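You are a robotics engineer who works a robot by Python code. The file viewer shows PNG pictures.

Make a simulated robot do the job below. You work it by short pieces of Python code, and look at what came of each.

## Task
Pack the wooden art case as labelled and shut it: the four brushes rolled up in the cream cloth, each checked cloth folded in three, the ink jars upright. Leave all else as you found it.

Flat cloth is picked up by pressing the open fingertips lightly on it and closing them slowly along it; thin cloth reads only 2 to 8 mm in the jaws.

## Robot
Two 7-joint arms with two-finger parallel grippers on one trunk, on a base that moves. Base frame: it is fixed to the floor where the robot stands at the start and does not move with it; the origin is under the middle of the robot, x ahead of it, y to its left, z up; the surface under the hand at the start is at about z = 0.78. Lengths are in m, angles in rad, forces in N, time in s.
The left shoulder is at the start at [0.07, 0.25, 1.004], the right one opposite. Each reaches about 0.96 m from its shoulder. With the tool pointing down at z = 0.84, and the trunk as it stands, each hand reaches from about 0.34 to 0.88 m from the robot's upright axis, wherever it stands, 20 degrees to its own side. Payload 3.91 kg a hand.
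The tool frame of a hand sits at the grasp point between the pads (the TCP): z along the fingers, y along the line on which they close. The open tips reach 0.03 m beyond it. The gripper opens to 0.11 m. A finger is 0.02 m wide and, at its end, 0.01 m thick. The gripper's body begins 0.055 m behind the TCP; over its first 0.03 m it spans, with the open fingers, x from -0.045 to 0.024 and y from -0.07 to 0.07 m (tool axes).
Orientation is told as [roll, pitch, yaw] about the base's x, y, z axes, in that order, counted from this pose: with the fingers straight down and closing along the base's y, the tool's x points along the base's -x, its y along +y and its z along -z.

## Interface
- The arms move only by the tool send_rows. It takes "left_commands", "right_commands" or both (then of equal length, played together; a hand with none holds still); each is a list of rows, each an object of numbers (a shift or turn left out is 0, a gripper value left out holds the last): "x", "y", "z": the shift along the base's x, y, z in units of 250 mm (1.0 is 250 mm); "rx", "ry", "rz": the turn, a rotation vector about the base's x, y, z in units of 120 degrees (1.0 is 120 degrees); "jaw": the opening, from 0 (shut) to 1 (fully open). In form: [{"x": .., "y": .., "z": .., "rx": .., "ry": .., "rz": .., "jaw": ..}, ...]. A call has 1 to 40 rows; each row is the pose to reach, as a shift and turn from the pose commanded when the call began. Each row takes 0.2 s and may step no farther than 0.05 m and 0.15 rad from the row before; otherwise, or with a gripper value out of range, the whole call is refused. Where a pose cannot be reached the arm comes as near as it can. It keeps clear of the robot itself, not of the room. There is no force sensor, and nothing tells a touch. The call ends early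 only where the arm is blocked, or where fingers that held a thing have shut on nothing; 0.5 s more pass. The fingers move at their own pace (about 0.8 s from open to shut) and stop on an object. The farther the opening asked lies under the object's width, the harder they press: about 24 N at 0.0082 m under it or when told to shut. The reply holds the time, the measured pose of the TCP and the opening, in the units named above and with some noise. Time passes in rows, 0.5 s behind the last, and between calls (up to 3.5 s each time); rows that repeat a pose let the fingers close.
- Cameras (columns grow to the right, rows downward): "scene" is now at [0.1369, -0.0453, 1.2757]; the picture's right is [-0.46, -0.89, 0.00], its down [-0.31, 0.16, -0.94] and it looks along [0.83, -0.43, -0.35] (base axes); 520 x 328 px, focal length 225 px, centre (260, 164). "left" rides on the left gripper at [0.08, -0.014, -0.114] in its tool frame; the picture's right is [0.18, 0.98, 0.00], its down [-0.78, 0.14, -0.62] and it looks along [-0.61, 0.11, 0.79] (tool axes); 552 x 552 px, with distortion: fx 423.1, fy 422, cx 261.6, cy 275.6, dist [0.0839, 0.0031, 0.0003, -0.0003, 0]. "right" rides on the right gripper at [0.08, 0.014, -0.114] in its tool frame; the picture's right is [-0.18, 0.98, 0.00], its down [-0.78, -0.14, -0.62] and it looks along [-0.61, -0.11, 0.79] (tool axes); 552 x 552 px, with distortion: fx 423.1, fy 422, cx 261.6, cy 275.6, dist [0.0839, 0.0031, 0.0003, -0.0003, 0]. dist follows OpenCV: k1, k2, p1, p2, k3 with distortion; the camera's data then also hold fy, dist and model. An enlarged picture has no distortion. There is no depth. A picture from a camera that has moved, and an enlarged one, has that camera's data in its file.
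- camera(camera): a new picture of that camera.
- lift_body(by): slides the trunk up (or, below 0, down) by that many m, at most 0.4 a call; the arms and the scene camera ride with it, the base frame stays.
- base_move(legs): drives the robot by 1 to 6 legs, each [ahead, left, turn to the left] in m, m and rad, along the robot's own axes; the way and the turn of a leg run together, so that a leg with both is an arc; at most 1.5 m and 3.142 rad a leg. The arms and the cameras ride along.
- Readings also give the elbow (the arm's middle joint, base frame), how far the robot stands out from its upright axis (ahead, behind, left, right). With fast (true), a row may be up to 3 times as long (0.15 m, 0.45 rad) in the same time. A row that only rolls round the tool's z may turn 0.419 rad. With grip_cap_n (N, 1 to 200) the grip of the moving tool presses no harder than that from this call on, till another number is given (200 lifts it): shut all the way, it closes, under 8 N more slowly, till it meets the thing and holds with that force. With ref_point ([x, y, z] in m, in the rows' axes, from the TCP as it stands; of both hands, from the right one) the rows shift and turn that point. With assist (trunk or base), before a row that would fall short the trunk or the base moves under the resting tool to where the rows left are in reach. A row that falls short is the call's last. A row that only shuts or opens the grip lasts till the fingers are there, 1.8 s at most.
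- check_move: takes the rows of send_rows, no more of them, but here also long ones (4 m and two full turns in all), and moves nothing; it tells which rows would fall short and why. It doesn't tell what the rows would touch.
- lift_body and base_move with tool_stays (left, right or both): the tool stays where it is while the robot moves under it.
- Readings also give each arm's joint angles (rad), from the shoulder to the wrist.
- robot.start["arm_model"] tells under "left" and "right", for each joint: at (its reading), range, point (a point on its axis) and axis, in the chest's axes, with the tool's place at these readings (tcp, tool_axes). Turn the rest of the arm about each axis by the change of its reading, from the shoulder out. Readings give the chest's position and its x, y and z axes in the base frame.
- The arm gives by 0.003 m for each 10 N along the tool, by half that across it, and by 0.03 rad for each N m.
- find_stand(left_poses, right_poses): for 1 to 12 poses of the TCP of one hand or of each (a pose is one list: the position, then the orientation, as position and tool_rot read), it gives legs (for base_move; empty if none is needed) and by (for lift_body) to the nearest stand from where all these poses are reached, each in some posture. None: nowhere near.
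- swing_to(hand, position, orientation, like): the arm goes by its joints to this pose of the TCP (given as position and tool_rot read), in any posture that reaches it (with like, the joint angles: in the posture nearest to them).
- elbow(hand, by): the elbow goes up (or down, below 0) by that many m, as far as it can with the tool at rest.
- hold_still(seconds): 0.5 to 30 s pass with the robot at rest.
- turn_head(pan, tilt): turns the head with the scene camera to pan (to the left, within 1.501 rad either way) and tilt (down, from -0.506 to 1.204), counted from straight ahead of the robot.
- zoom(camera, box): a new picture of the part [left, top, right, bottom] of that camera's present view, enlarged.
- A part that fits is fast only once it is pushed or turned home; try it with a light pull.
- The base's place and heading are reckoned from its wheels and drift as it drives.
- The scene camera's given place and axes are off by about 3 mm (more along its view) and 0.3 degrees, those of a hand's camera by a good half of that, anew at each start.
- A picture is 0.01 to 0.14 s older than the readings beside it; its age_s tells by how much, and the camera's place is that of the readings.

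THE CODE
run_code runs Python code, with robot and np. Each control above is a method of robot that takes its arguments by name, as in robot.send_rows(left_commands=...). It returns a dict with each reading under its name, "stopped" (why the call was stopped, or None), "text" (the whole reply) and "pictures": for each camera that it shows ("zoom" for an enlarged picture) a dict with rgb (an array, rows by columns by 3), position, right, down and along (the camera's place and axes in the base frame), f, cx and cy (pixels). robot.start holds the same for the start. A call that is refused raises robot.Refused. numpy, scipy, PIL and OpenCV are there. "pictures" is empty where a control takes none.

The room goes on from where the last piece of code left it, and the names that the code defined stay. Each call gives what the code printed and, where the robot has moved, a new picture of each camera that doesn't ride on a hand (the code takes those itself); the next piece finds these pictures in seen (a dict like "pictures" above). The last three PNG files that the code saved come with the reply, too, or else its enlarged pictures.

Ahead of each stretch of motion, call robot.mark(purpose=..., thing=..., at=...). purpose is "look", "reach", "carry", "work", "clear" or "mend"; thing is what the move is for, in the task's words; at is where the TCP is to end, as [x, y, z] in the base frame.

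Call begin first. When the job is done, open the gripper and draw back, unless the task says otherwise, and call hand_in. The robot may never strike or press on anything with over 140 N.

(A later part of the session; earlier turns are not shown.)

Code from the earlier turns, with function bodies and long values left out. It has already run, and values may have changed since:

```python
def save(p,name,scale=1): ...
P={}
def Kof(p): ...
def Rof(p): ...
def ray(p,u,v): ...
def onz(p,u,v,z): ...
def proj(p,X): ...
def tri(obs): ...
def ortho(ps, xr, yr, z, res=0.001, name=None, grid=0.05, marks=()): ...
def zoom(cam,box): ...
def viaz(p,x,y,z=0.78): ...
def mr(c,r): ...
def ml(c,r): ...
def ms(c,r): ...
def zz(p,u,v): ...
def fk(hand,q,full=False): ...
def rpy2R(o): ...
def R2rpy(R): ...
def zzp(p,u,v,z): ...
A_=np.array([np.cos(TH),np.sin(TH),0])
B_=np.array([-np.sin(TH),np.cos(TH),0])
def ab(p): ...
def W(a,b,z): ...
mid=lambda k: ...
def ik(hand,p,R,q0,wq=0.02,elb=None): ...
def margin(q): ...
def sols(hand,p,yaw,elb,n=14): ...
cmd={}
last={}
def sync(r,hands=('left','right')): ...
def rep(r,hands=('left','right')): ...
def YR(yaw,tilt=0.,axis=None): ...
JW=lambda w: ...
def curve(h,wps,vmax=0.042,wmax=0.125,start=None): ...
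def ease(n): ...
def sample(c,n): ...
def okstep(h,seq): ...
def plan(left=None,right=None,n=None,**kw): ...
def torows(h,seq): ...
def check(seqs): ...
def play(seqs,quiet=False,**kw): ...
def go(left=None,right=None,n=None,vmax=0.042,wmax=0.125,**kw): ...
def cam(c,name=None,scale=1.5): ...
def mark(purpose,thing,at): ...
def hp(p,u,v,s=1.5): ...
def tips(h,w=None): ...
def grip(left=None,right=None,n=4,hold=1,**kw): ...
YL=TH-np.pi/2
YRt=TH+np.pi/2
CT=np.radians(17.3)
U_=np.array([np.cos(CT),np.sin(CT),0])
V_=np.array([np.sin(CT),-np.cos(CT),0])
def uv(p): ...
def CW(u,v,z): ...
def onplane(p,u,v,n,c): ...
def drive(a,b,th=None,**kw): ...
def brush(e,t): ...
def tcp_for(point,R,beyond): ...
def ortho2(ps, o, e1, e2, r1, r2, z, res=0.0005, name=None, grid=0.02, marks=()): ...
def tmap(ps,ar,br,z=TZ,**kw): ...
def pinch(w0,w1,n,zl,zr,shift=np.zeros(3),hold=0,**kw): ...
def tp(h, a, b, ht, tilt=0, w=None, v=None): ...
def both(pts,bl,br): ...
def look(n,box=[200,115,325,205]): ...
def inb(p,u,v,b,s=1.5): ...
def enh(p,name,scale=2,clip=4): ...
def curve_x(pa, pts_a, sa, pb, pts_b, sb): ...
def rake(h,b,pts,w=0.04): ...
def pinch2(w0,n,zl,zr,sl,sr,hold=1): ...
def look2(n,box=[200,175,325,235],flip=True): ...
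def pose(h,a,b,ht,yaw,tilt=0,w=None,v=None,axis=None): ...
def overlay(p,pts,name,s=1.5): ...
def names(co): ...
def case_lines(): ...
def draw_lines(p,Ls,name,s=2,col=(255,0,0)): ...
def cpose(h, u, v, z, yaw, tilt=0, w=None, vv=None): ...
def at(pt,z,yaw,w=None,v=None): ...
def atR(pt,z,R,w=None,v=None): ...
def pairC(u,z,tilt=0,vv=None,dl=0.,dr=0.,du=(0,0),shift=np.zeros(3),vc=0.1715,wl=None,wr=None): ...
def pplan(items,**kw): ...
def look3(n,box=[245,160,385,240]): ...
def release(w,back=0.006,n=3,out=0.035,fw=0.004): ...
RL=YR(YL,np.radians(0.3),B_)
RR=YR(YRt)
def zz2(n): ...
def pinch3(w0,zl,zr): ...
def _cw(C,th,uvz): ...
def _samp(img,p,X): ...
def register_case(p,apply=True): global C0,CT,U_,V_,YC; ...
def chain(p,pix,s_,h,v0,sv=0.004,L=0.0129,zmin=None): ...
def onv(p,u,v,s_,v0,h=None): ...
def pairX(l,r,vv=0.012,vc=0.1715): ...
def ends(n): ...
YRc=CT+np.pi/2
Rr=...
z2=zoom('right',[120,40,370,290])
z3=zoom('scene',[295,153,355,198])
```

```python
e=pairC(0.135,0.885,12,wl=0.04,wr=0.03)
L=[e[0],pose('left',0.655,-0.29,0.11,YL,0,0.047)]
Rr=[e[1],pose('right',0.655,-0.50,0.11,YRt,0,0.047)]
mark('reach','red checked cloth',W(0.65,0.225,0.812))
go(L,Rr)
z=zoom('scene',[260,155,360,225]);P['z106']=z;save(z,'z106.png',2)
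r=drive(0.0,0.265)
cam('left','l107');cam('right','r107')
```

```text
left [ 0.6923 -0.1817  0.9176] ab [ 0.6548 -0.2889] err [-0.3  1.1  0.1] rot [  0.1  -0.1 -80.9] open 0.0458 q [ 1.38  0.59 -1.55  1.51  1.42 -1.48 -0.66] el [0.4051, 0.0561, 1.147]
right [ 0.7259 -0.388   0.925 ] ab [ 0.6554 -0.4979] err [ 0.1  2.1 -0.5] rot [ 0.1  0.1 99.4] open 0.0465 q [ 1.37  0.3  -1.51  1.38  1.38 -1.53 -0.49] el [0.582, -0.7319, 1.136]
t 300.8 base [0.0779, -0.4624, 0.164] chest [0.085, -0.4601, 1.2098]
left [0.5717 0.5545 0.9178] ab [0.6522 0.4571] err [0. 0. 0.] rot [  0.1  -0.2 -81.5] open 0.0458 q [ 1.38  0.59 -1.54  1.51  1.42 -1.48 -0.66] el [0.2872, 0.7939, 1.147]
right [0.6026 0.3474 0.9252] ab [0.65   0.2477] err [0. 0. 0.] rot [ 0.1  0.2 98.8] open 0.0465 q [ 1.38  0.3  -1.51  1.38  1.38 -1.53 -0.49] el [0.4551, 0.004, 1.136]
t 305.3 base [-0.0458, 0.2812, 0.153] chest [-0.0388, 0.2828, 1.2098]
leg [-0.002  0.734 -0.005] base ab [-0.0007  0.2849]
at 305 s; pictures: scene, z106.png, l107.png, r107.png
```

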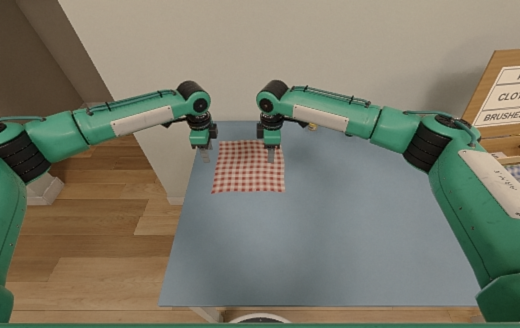

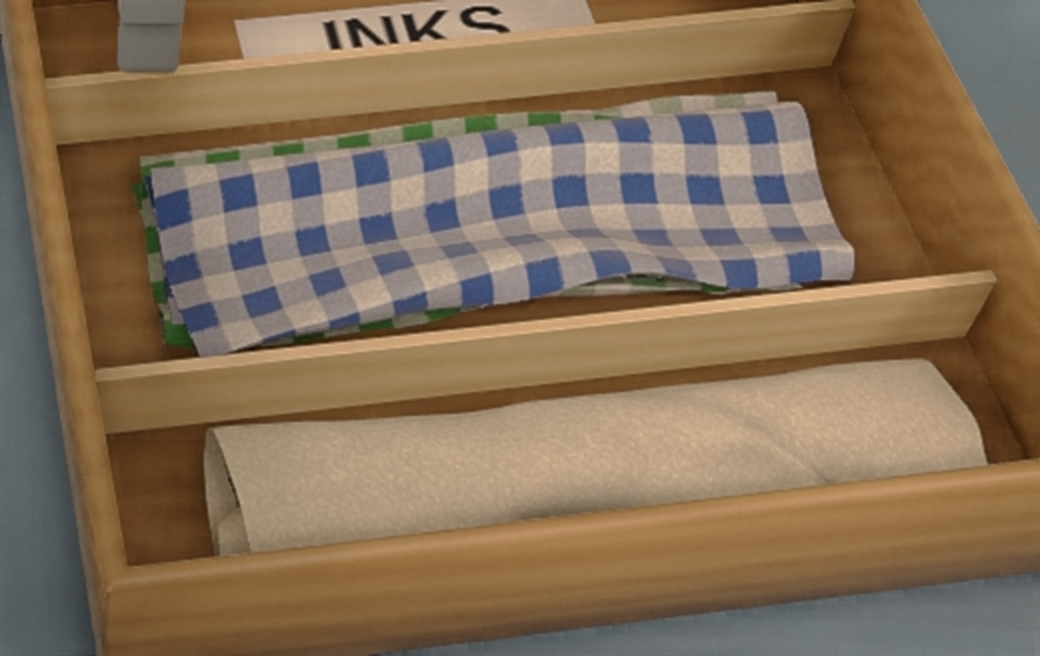

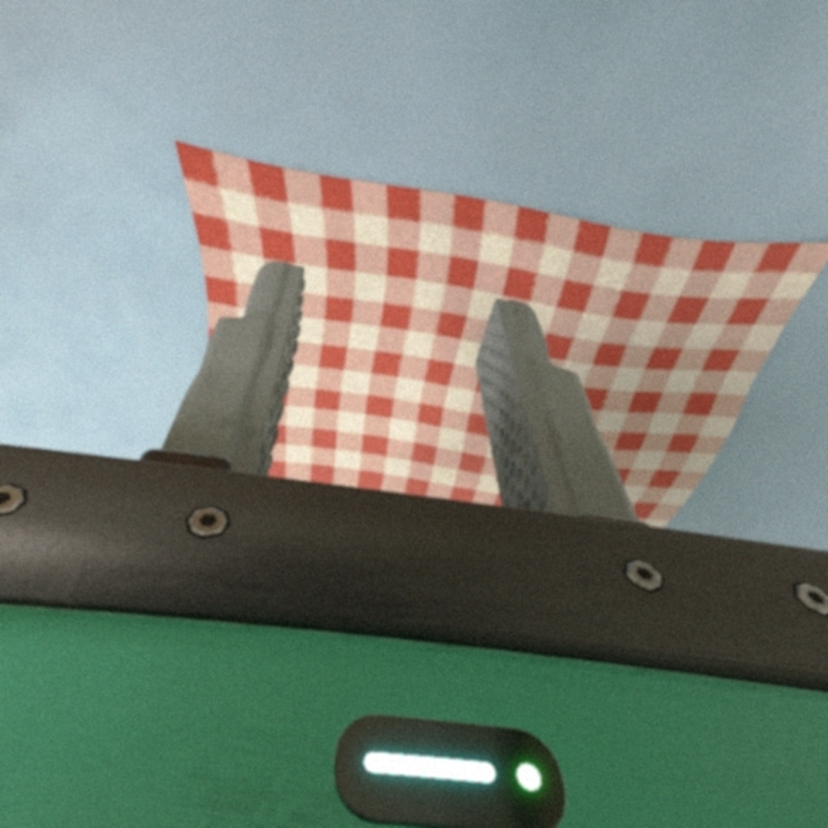

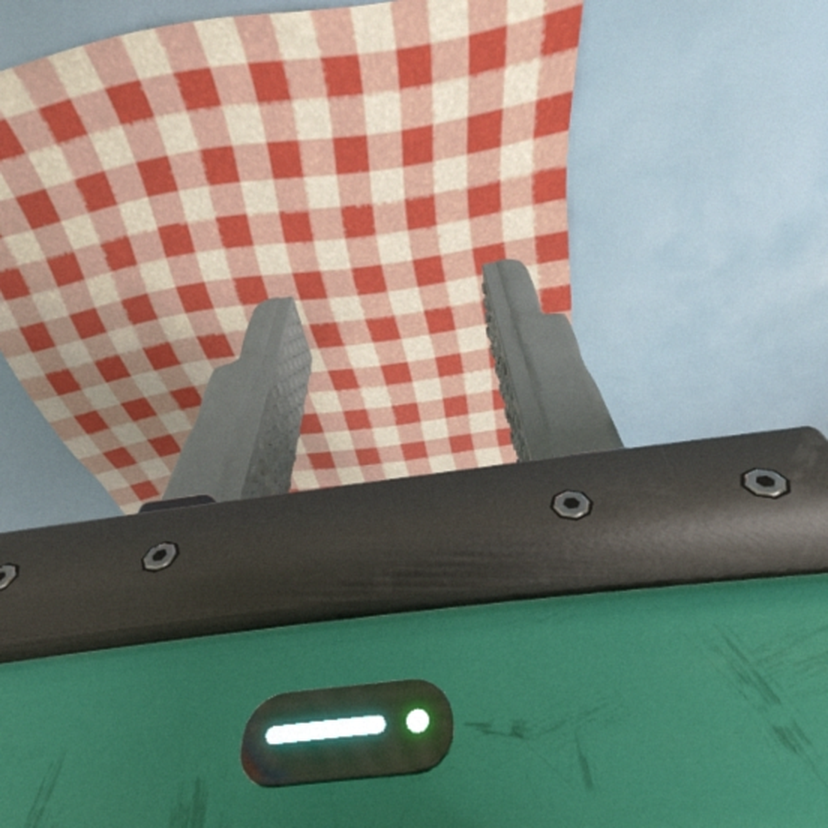

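```python
gl=onz(*hp(P['l107'],418,249),0.7795);gr=onz(*hp(P['r107'],326.5,96),0.7855)
print(ab(gl),ab(gr),np.linalg.norm((gl-gr)[:2]))
mark('reach','red checked cloth',[gr[0],gr[1],0.813])
go(left=[atR(gl,0.832,RL,0.054,0.03),atR(gl,0.8058,RL,0.054,0.009)],right=[atR(gr,0.838,RR,0.054,0.03),atR(gr,0.8118,RR,0.054,0.009)])
zz2(108)
```

```text
[0.6668 0.4302] [0.668  0.2156] 0.21460377961159813
left [0.5904 0.5292 0.8085] ab [0.6667 0.4292] err [-0.1 -1.1  2.7] rot [ -0.2  -0.1 -81.1] open 0.0536 q [ 1.25  0.46 -1.6   1.3   1.34 -1.33 -0.7 ] el [0.3048, 0.7509, 1.093]
right [0.6257 0.3177 0.8148] ab [0.6681 0.2147] err [ 0.3 -0.9  3. ] rot [ 0.1 -0.1 99.4] open 0.0534 q [ 1.24  0.3  -1.57  1.23  1.31 -1.37 -0.63] el [0.4421, 0.002, 1.085]
t 307.2 base [-0.0458, 0.2813, 0.153] chest [-0.0399, 0.2821, 1.2093]
at 307 s; pictures: scene, zz108.png
```

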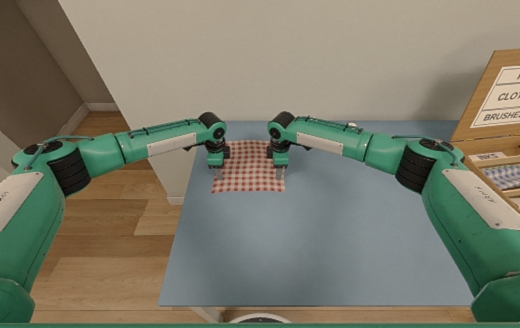

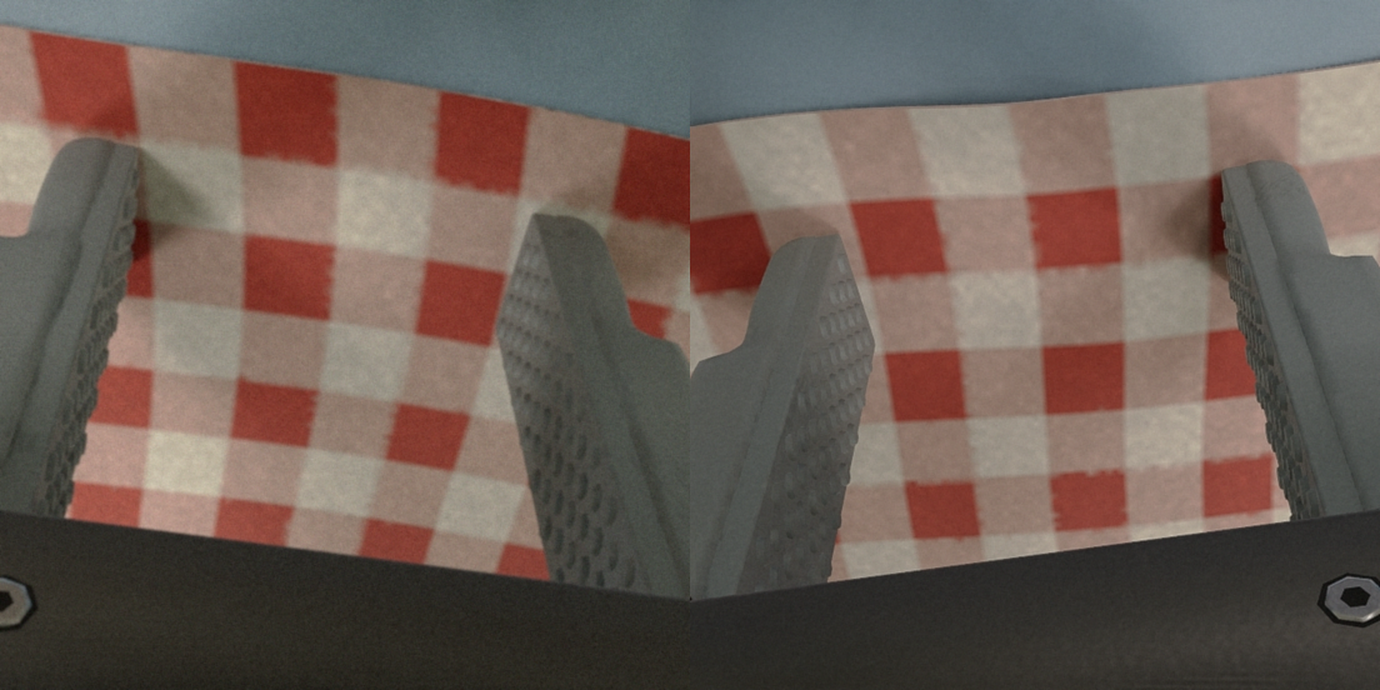

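```python
seqs={}
for h in ('left','right'):
    p_,R_,j_=cmd[h]
    seqs[h]=[(p_,R_,JW(w)) for w in np.linspace(0.054,0.0095,12)[1:]]+[(p_+[0,0,0.002],R_,JW(0.0062)),(p_+[0,0,0.004],R_,JW(0.0028))]
mark('work','red checked cloth',[gr[0],gr[1],0.815])
play(seqs)
zz2(109)
z=zoom('scene',[185,120,315,205]);P['z109']=z;save(z,'z109.png',2)
```

```text
left [0.5903 0.5305 0.81  ] ab [0.6668 0.4305] err [-0.2  0.2  0.2] rot [ -0.3   0.1 -81. ] open 0.0032 q [ 1.25  0.46 -1.6   1.31  1.33 -1.34 -0.69] el [0.3049, 0.752, 1.094]
right [0.6248 0.3181 0.816 ] ab [0.6672 0.2153] err [-0.6 -0.5  0.2] rot [ 0.1 -0.1 99. ] open 0.0025 q [ 1.24  0.31 -1.57  1.24  1.3  -1.38 -0.62] el [0.4421, 0.0009, 1.0851]
t 313.1 base [-0.0458, 0.2813, 0.153] chest [-0.0387, 0.2821, 1.2092]
at 313 s; pictures: scene, zz109.png, z109.png
```

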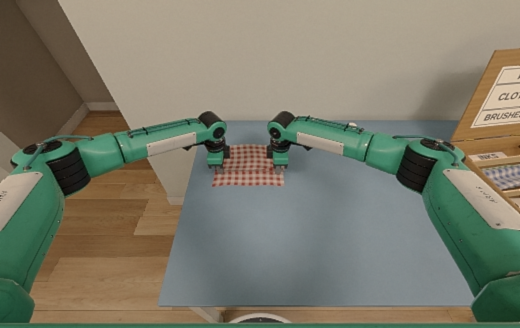

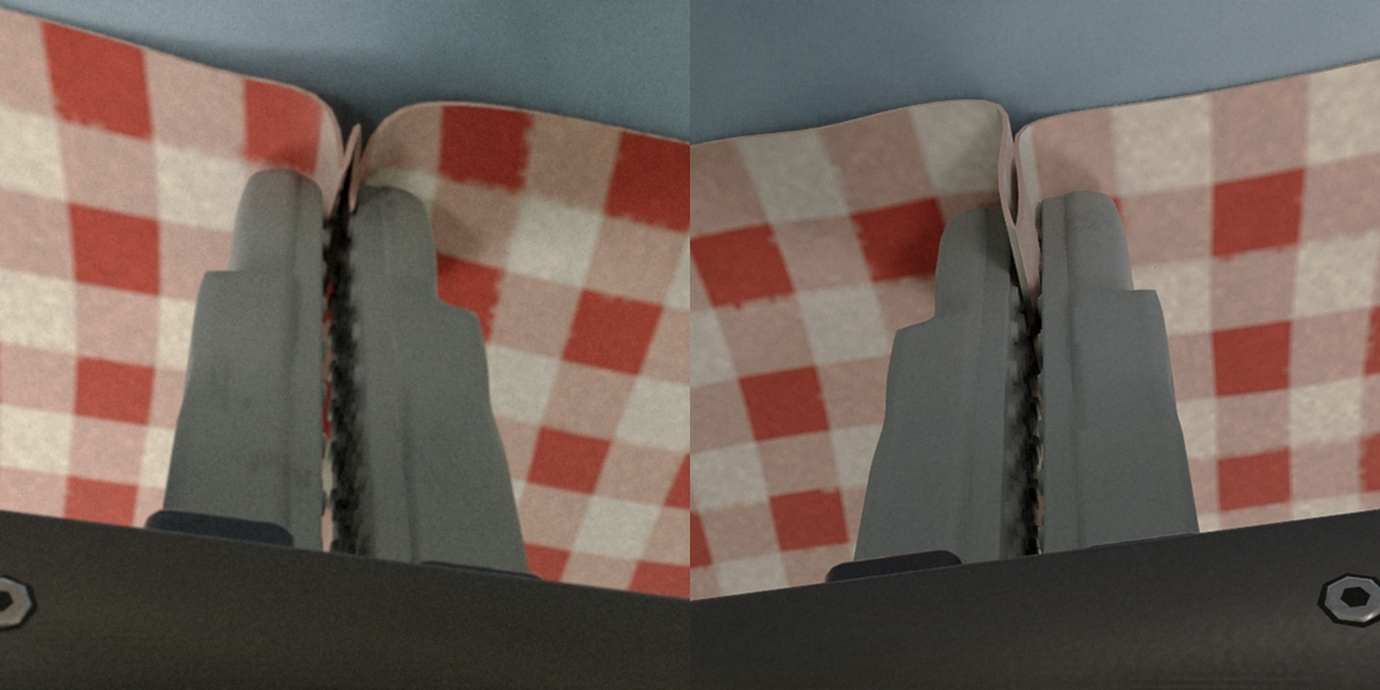

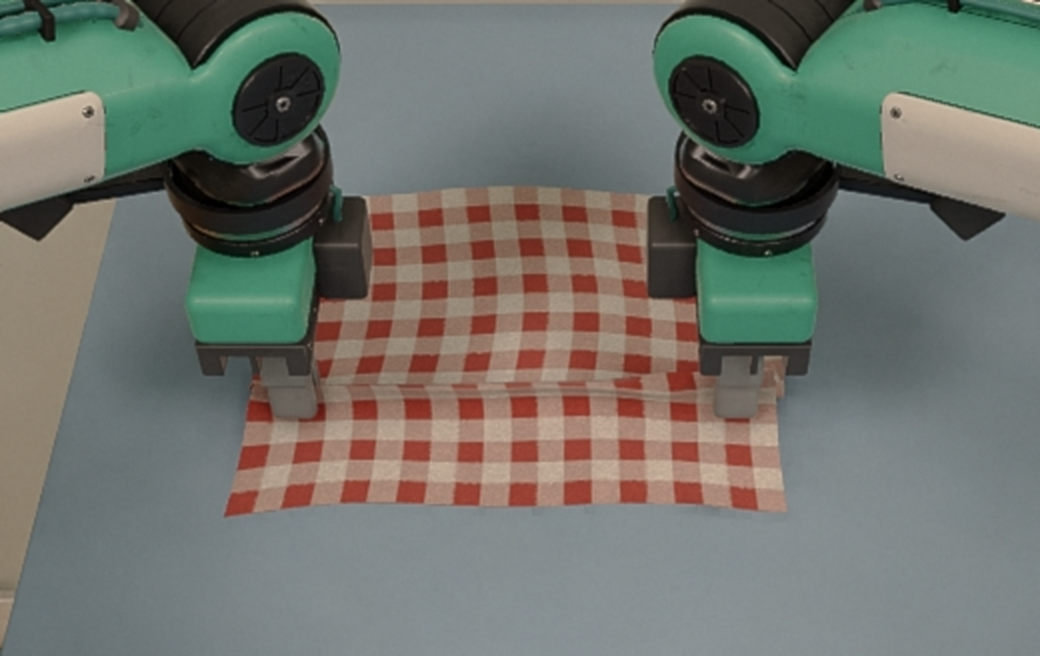

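```python
pl_,Rl_,_=cmd['left'];pr_,Rr_,_=cmd['right']
ws=np.linspace(0.0028,0.046,7)[1:]
seqs={'left':[(np.array([pl_[0],pl_[1],0.8078]),Rl_,JW(w)) for w in ws],'right':[(pr_+[0,0,0.03*(i+1)/6]+B_*0.002*(i+1)/6,Rr_,cmd['right'][2]) for i in range(6)]}
mark('mend','red checked cloth',pl_)
play(seqs)
zz2(110)
z=zoom('scene',[185,120,315,205]);P['z110']=z;save(z,'z110.png',2)
```

```text
left [0.5901 0.5302 0.8084] ab [0.6665 0.4302] err [-0.4 -0.1  0.6] rot [ -0.4   0.  -81.1] open 0.0458 q [ 1.25  0.46 -1.6   1.3   1.33 -1.34 -0.7 ] el [0.305, 0.7511, 1.0931]
right [0.625  0.3192 0.8463] ab [0.6676 0.2163] err [-0.1 -1.4  0.5] rot [ 0.  0. 99.] open 0.0025 q [ 1.28  0.32 -1.55  1.27  1.32 -1.42 -0.6 ] el [0.4449, -0.003, 1.098]
t 314.7 base [-0.0458, 0.2813, 0.153] chest [-0.0391, 0.2821, 1.2092]
at 315 s; pictures: scene, zz110.png, z110.png
```

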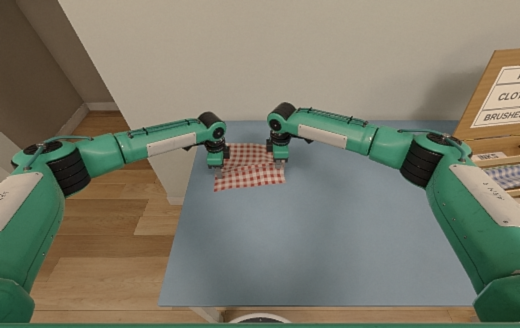

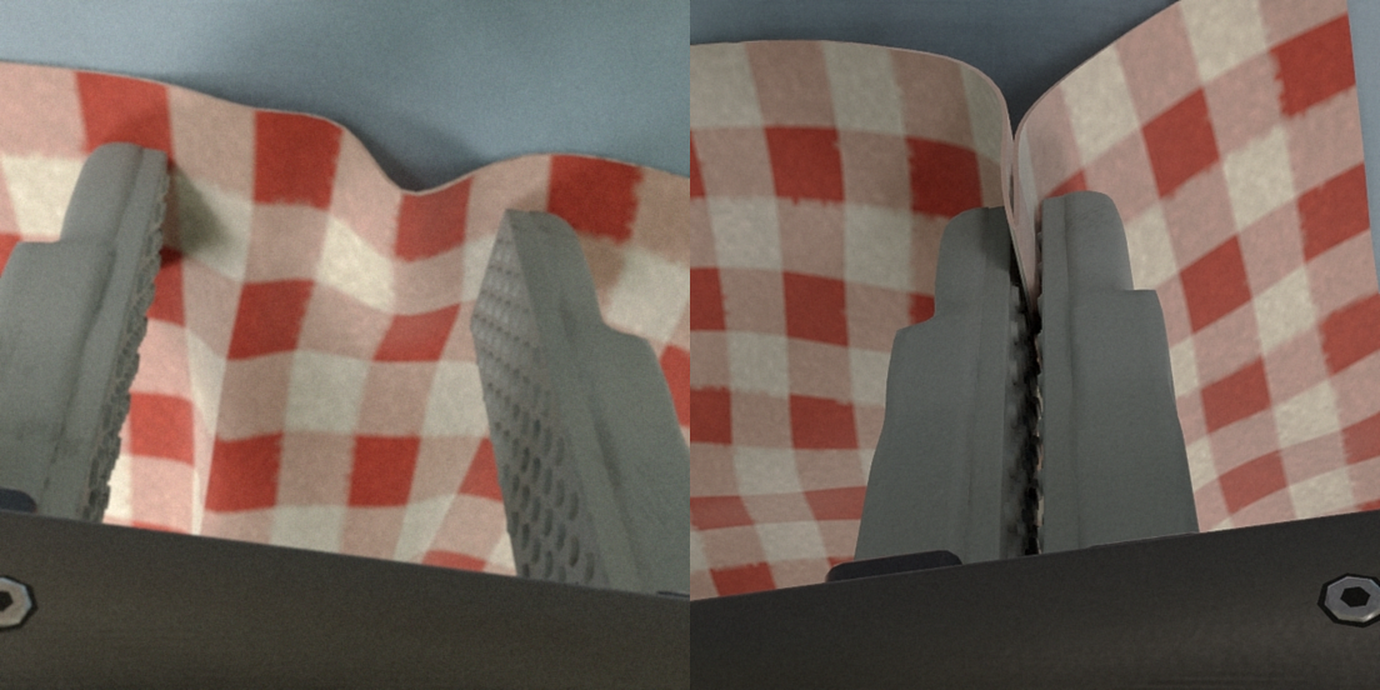

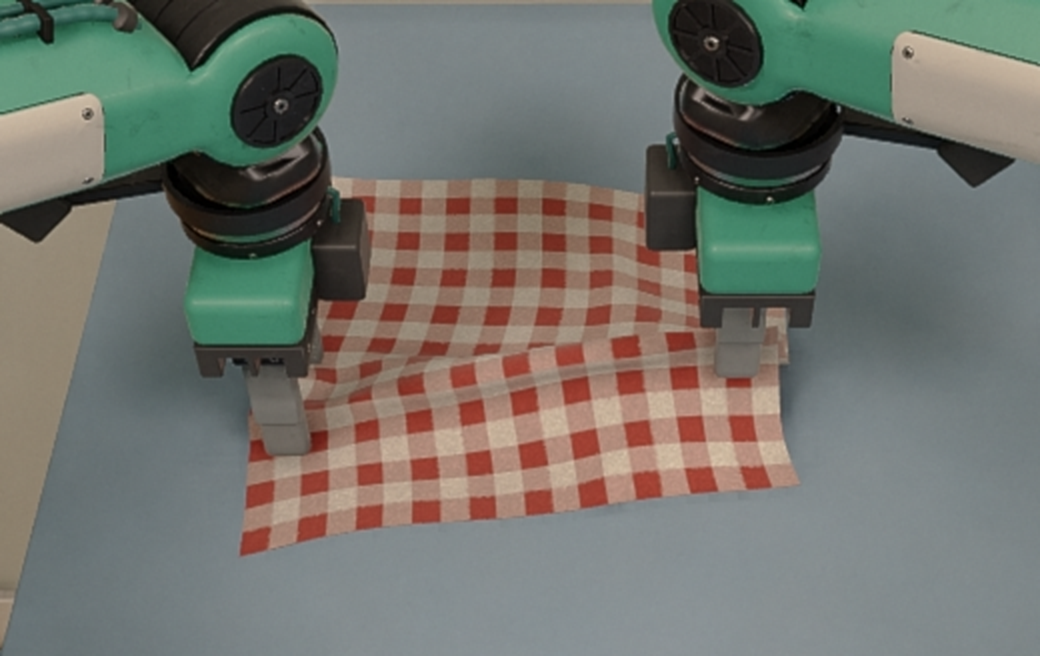

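```python
pl_,Rl_,_=cmd['left'];c2=pl_-A_*0.004-B_*0.002
q=[(pl_+[0,0,0.005]-A_*0.002,Rl_,JW(0.043)),(np.array([c2[0],c2[1],0.812]),Rl_,JW(0.039)),(np.array([c2[0],c2[1],0.8058]),Rl_,JW(0.039)),(np.array([c2[0],c2[1],0.8058]),Rl_,JW(0.039))]
p_=q[-1][0]
q+=[(p_,Rl_,JW(w)) for w in np.linspace(0.039,0.0135,8)[1:]]
play({'left':q})
z1=zoom('left',[140,120,400,380]);save(z1,'zl111.png',1.5)
```

```text
left [0.5873 0.5273 0.8083] ab [0.6633 0.4278] err [ 0.4 -0.4  2.5] rot [ -0.3   0.3 -81. ] open 0.0129 q [ 1.25  0.46 -1.6   1.32  1.32 -1.34 -0.68] el [0.3041, 0.7509, 1.092]
t 317.6 base [-0.0458, 0.2813, 0.153] chest [-0.0392, 0.282, 1.2092]
at 318 s; pictures: scene, zl111.png
```

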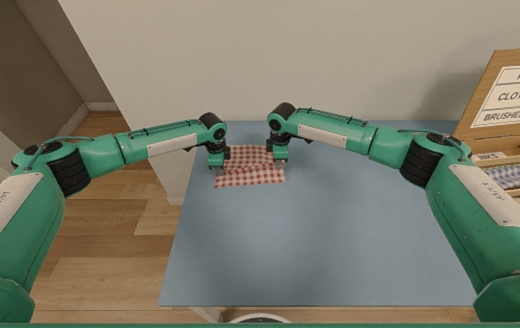

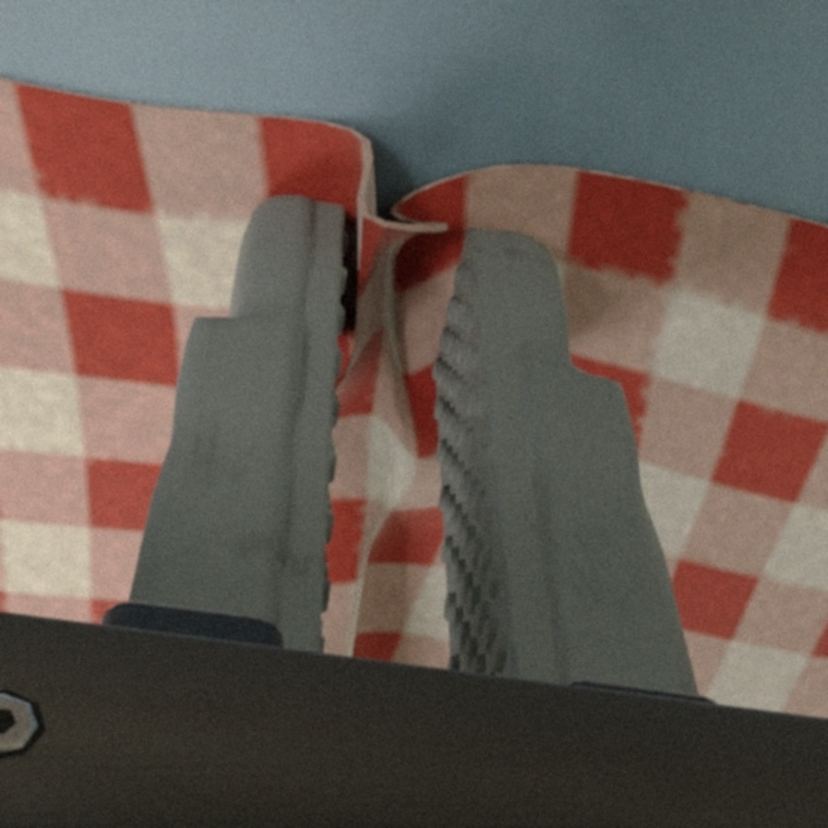

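```python
p_,R_,_=cmd['left']
play({'left':[(p_,R_,JW(0.0097)),(p_+[0,0,0.001],R_,JW(0.0062)),(p_+[0,0,0.003],R_,JW(0.0028))]})
z1=zoom('left',[140,120,400,380]);save(z1,'zl112.png',1.5)
D=0.211
bnow=ab(np.array(last['robot x, y, heading']))
dlt=(0.0-bnow[0])*A_+(-0.46-bnow[1])*B_
e=pairC(0.122,1.04,shift=-dlt)
al,bl_=ab(cmd['left'][0]);ar,br2=ab(cmd['right'][0]);print(al,bl_,ar,br2,ab(e[0][0]),ab(e[1][0]))
L=[pose('left',al,bl_,0.045,YL,0,None,0.012),pose('left',0.662,bl_-0.001,0.11,YL,0,None,0.022),pose('left',0.63,bl_-0.03,0.21,YL+0.04,0,None,0.028),e[0]+(0.028,)]
Rr=[pose('right',ar,br2,0.052,YRt,0,None,0.006),pose('right',0.664,br2,0.11,YRt,0,None,0.02),pose('right',0.64,br2-0.029,0.21,YRt+0.04,0,None,0.028),e[1]+(0.028,)]
s=plan(L,Rr);check(s)
print([round(np.linalg.norm(l[0]-r[0]+[0,0,0.008]),4) for l,r in zip(s['left'],s['right'])])
mark('carry','red checked cloth',CW(0.122,0.277,1.07))
play({h:q[:5] for h,q in s.items()})
zz2(113)
z=zoom('scene',[185,120,315,205]);P['z113']=z;save(z,'z113.png',2)
```

```text
left [0.587  0.5278 0.8086] ab [0.6631 0.4283] err [ 0.1  0.1 -0.2] rot [ -0.4   0.3 -81. ] open 0.003 q [ 1.25  0.46 -1.6   1.32  1.32 -1.34 -0.68] el [0.304, 0.752, 1.092]
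t 319.1 base [-0.0458, 0.2813, 0.153] chest [-0.0386, 0.2822, 1.209]
0.663 0.4282 0.668 0.2176 [0.5801 0.215 ] [0.6097 0.0061]
19 rows: every row is in reach
[np.float64(0.2123), np.float64(0.2117), np.float64(0.2112), np.float64(0.2109), np.float64(0.2106), np.float64(0.2103), np.float64(0.2098), np.float64(0.2092), np.float64(0.2089), np.float64(0.209), np.float64(0.2093), np.float64(0.2096), np.float64(0.21), np.float64(0.2104), np.float64(0.2108), np.float64(0.2111), np.float64(0.2112), np.float64(0.2111), np.float64(0.211)]
left [0.5869 0.5282 0.8642] ab [0.6631 0.4287] err [0.  0.6 0.5] rot [  0.1   0.3 -81. ] open 0.003 q [ 1.32  0.5  -1.57  1.4   1.36 -1.41 -0.65] el [0.304, 0.7641, 1.1201]
right [0.6242 0.3194 0.875 ] ab [0.6669 0.2167] err [-0.8 -1.1  0.1] rot [ 0.  -0.1 99. ] open 0.0025 q [ 1.31  0.33 -1.52  1.31  1.34 -1.46 -0.59] el [0.448, -0.008, 1.111]
t 320.6 base [-0.0458, 0.2813, 0.153] chest [-0.0389, 0.2821, 1.2106]
at 321 s; pictures: scene, zl112.png, zz113.png, z113.png
```

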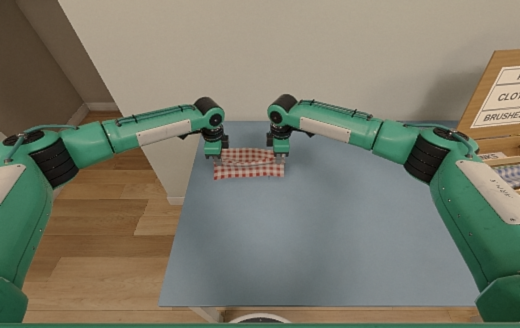

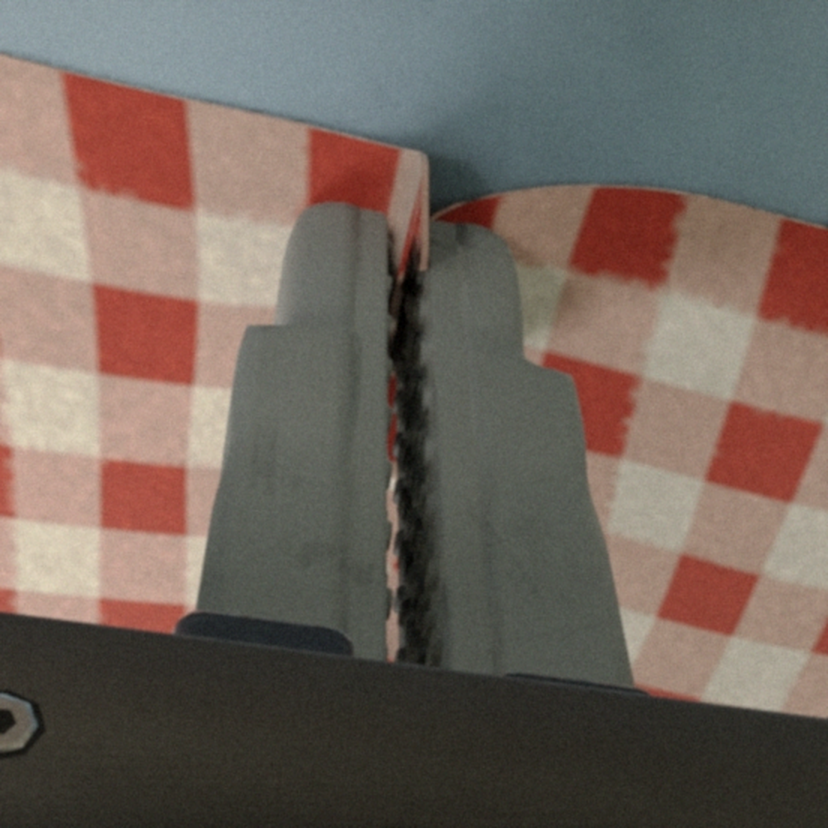

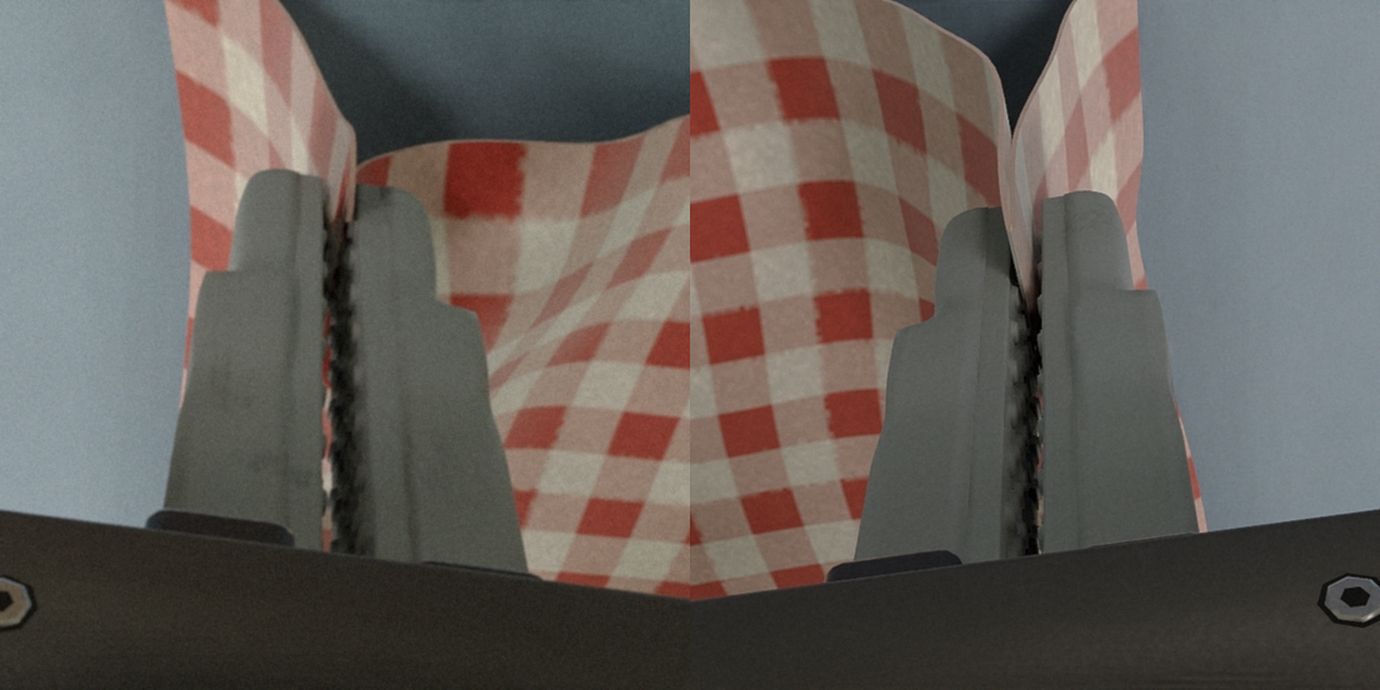

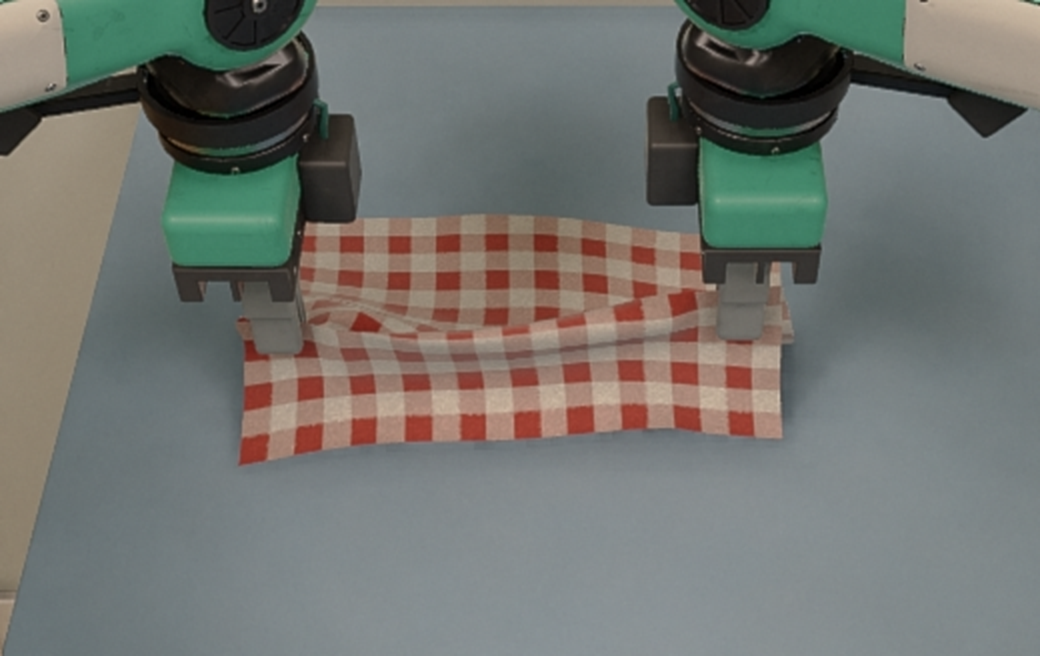

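```python
D=0.215
e=pairC(0.122,1.04,shift=-dlt)
L=[pose('left',0.662,bl_+0.001,0.115,YL,0,None,0.02),pose('left',0.63,bl_-0.027,0.21,YL+0.04,0,None,0.028),e[0]+(0.028,)]
Rr=[pose('right',0.664,br2-0.002,0.115,YRt,0,None,0.02),pose('right',0.64,br2-0.031,0.21,YRt+0.04,0,None,0.028),e[1]+(0.028,)]
s=plan(L,Rr)
print([round(float(np.linalg.norm(l[0]-r[0]+[0,0,0.008])),4) for l,r in zip(s['left'],s['right'])])
play(s)
cam('left','l114');cam('right','r114')
z=zoom('scene',[245,95,375,190]);P['z114']=z;save(z,'z114.png',2)
```

```text
[0.211, 0.2118, 0.2129, 0.2142, 0.2148, 0.2148, 0.2149, 0.2155, 0.216, 0.2163, 0.2165, 0.2164, 0.2159, 0.2153, 0.215]
left [0.5383 0.3066 1.0666] ab [0.58   0.2176] err [0.1 0.6 0.1] rot [  0.1   0.  -72.9] open 0.003 q [ 1.58  0.15 -1.46  1.48  1.57 -1.69 -0.09] el [0.3742, 0.6391, 1.216]
right [0.6019 0.1008 1.0739] ab [0.6103 0.0043] err [ 0.2  0.2 -0.6] rot [  0.   -0.2 107. ] open 0.0025 q [ 1.54  0.85 -1.38  1.7   1.57 -1.74 -0.86] el [0.3841, -0.1961, 1.2051]
t 325.0 base [-0.0458, 0.2812, 0.153] chest [-0.0387, 0.2803, 1.2091]
at 325 s; pictures: scene, l114.png, r114.png, z114.png
```

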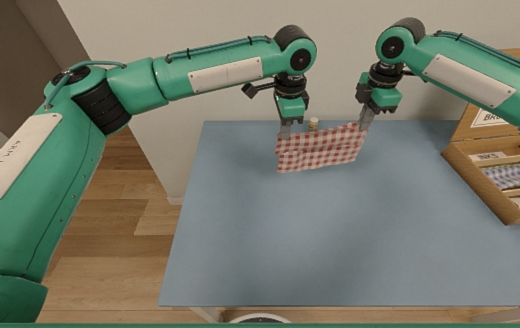

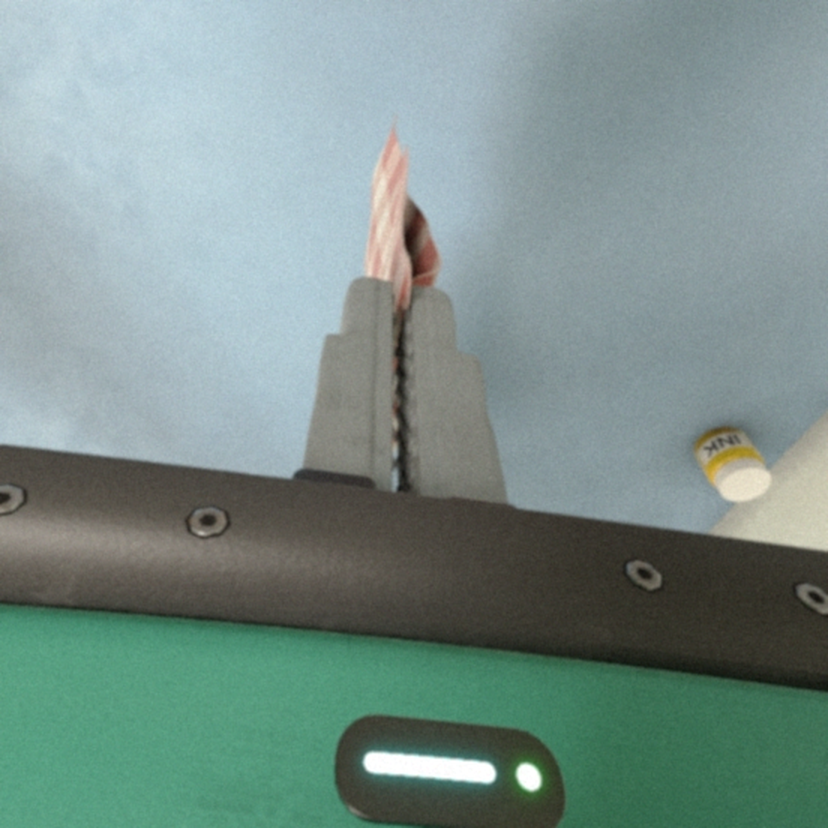

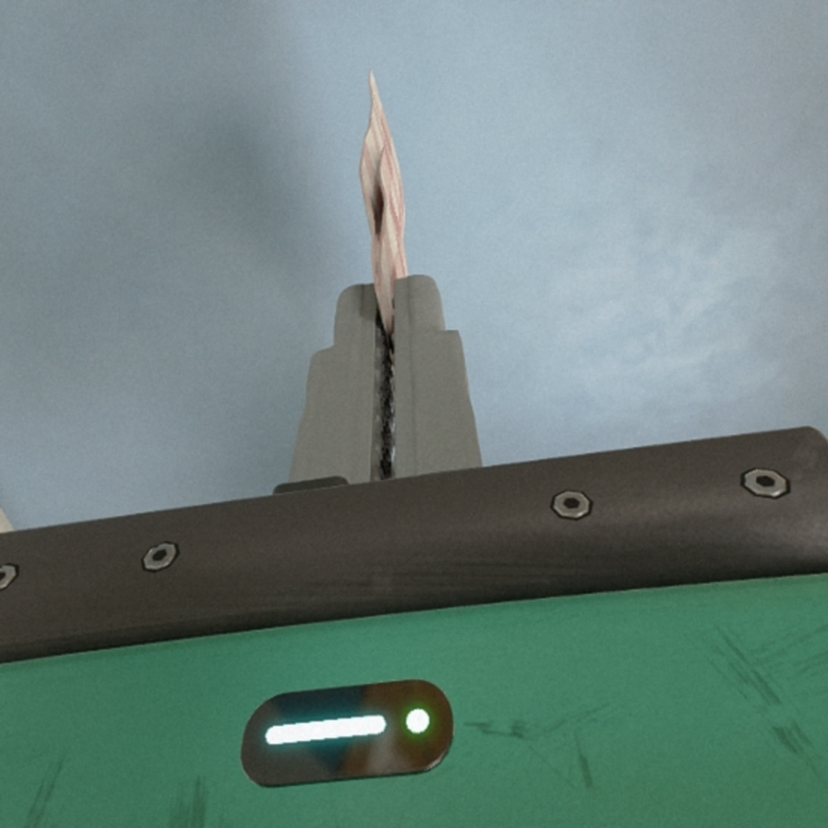

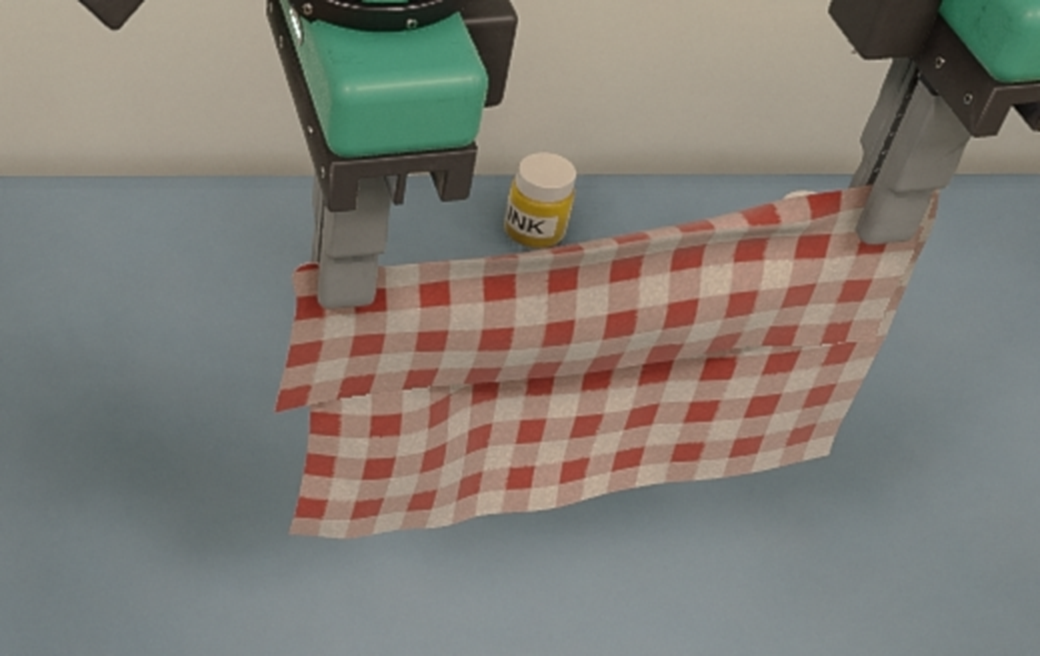

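```python
zg=P['z114']
for nm,h,(u,v),(x,y) in [('L long','left',(393,122),(290,533)),('L short','left',(393,124),(276,411)),('R long','right',(371,70),(829,455)),('R short','right',(383,148),(877,343))]:
    X,res=tri([hp(P[h[0]+'114'],u,v),zz(zg,x,y)]);t=tips(h).mean(0)
    print(nm,'rel tips u,v,z',np.round([(X-t)@U_,(X-t)@V_,X[2]-t[2]],4),'z',round(X[2],4),res)
mark('carry','red checked cloth',CW(0.122,0.279,1.07))
r=drive(0.0,-0.45)
zc=zoom('scene',[220,110,440,250]);P['zc115']=zc
register_case(zc)
draw_lines(zc,case_lines(),'zc115.png')
for h in ('left','right'):
    print(h,uv(tips(h).mean(0)))
    p=cam(h);P[h[0]+'115']=p;draw_lines(p,case_lines(),h[0]+'115.png',1.5)
```

```text
L long rel tips u,v,z [-0.0022 -0.0123 -0.1441] z 0.8925 [0.001 0.001]
L short rel tips u,v,z [-0.0058 -0.0275 -0.0599] z 0.9767 [0.0031 0.0031]
R long rel tips u,v,z [ 0.004   0.0291 -0.1478] z 0.8961 [0.0009 0.0009]
R short rel tips u,v,z [-0.0008  0.0216 -0.0691] z 0.9748 [0.0002 0.0002]
left [ 0.6501 -0.4187  1.0665] ab [ 0.5757 -0.5162] err [0. 0. 0.] rot [  0.1   0.1 -73.5] open 0.003 q [ 1.58  0.15 -1.46  1.48  1.57 -1.69 -0.09] el [0.4891, -0.0821, 1.2159]
right [ 0.7117 -0.6251  1.074 ] ab [ 0.6039 -0.7298] err [0. 0. 0.] rot [-1.000e-01 -3.000e-01  1.063e+02] open 0.0025 q [ 1.54  0.85 -1.38  1.7   1.57 -1.74 -0.86] el [0.4912, -0.918, 1.205]
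t 329.0 base [0.0673, -0.4403, 0.149] chest [0.0732, -0.44, 1.2092]
leg [ 0.003 -0.735  0.006] base ab [-0.0032 -0.4454]
case shift mm [-1.5  3. ] deg 0.01 rms 0.083
left [0.1195 0.0551 1.0365]
right [0.1174 0.2703 1.044 ]
at 330 s; pictures: scene, zc115.png, l115.png, r115.png
```

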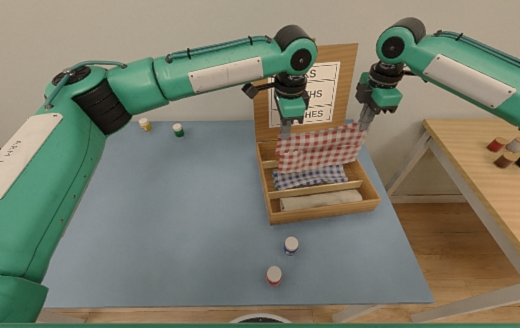

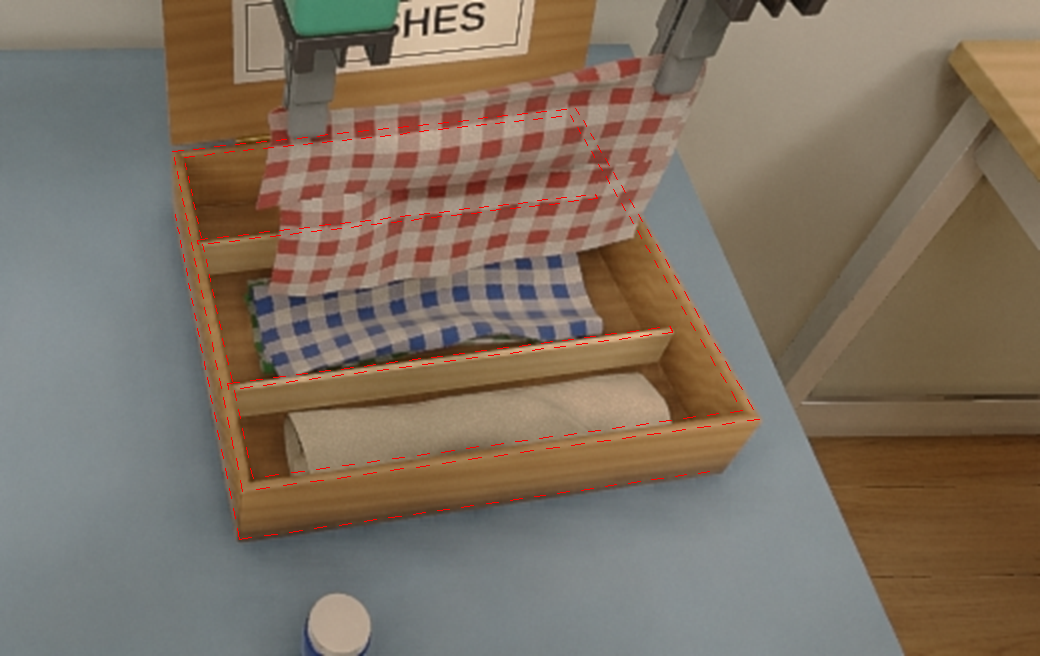

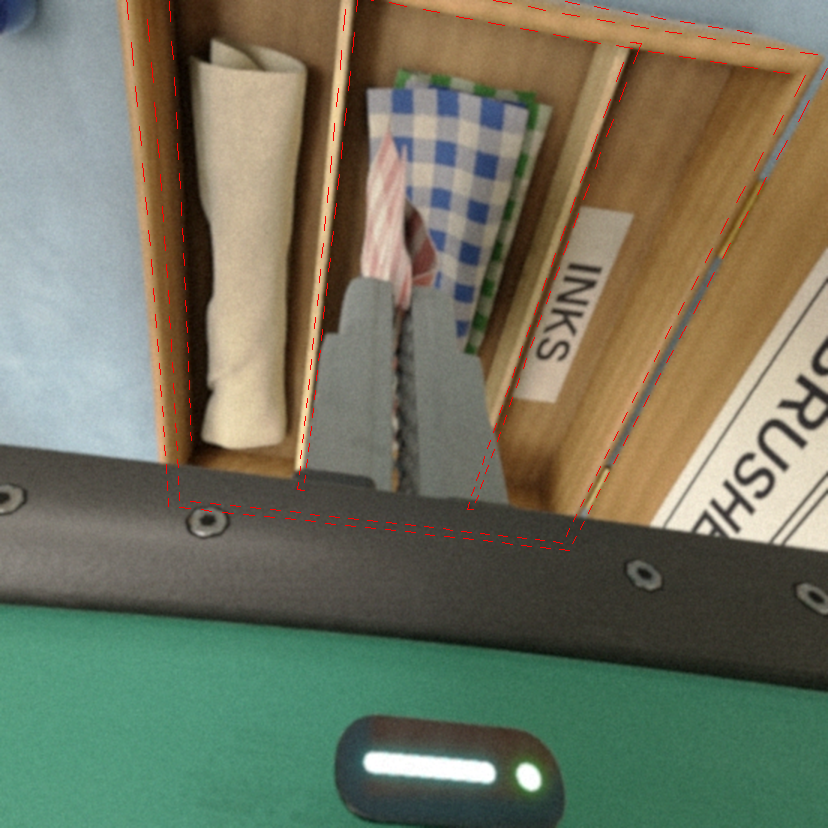

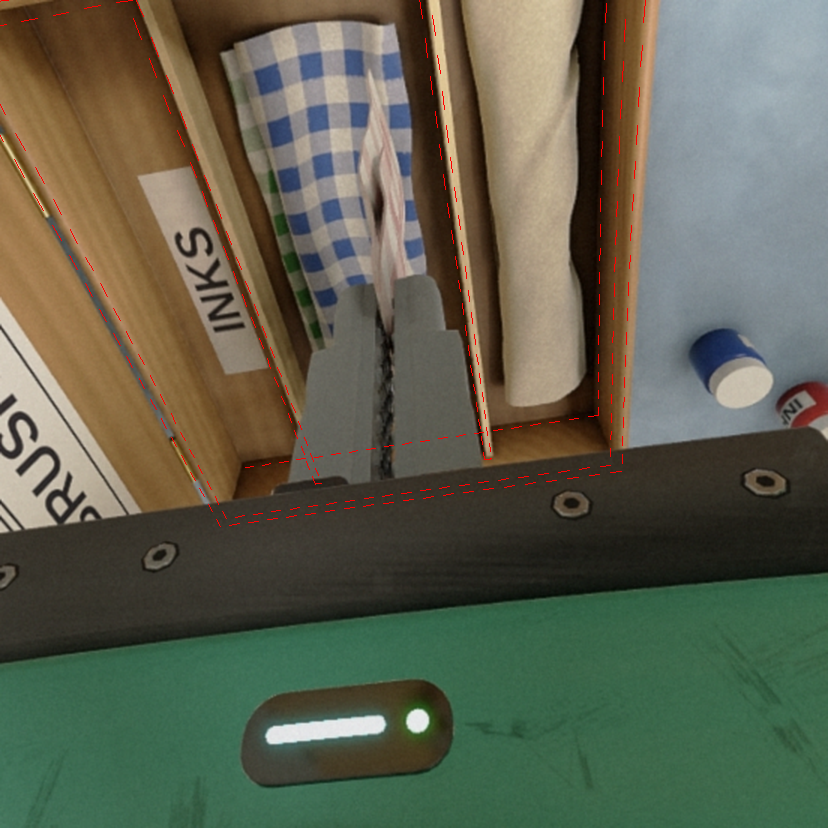

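```python
VC=0.167
it=[pairC(0.118,0.985,0,0.025,du=(0.002,-0.002),vc=VC),pairC(0.119,0.953,0,0.018,du=(0.002,-0.002),vc=VC),pairC(0.141,0.930,3,0.017,du=(0.001,-0.001),vc=VC),pairC(0.171,0.897,14,0.017,vc=VC),pairC(0.201,0.867,30,0.017,vc=VC)]
s=pplan(it)
mark('work','red checked cloth',it[-1][1][0])
play(s)
z1=zoom('left',[20,40,340,360]);P['zl116']=z1;save(z1,'zl116.png',1.6)
z2=zoom('right',[220,30,540,350]);P['zr116']=z2;save(z2,'zr116.png',1.6)
z3=zoom('scene',[280,143,360,198]);P['zs116']=z3;save(z3,'zs116.png',2)
```

```text
left [ 0.7148 -0.403   0.8897] ab [ 0.6421 -0.511 ] err [-0.2  0.3  0.2] rot [ 29.8   0.  -73. ] open 0.003 q [ 1.42  0.12 -1.77  1.48  0.9  -1.36  0.09] el [0.4861, -0.0951, 1.145]
right [ 0.7779 -0.6087  0.8976] ab [ 0.6718 -0.7241] err [-0.6 -0.   0.1] rot [-2.980e+01  1.000e-01  1.071e+02] open 0.0025 q [ 1.22  0.89 -1.47  1.73  0.95 -1.06 -0.75] el [0.4659, -0.931, 1.119]
t 333.0 base [0.0647, -0.4399, 0.149] chest [0.0726, -0.4376, 1.2094]
at 333 s; pictures: scene, zl116.png, zr116.png, zs116.png
```

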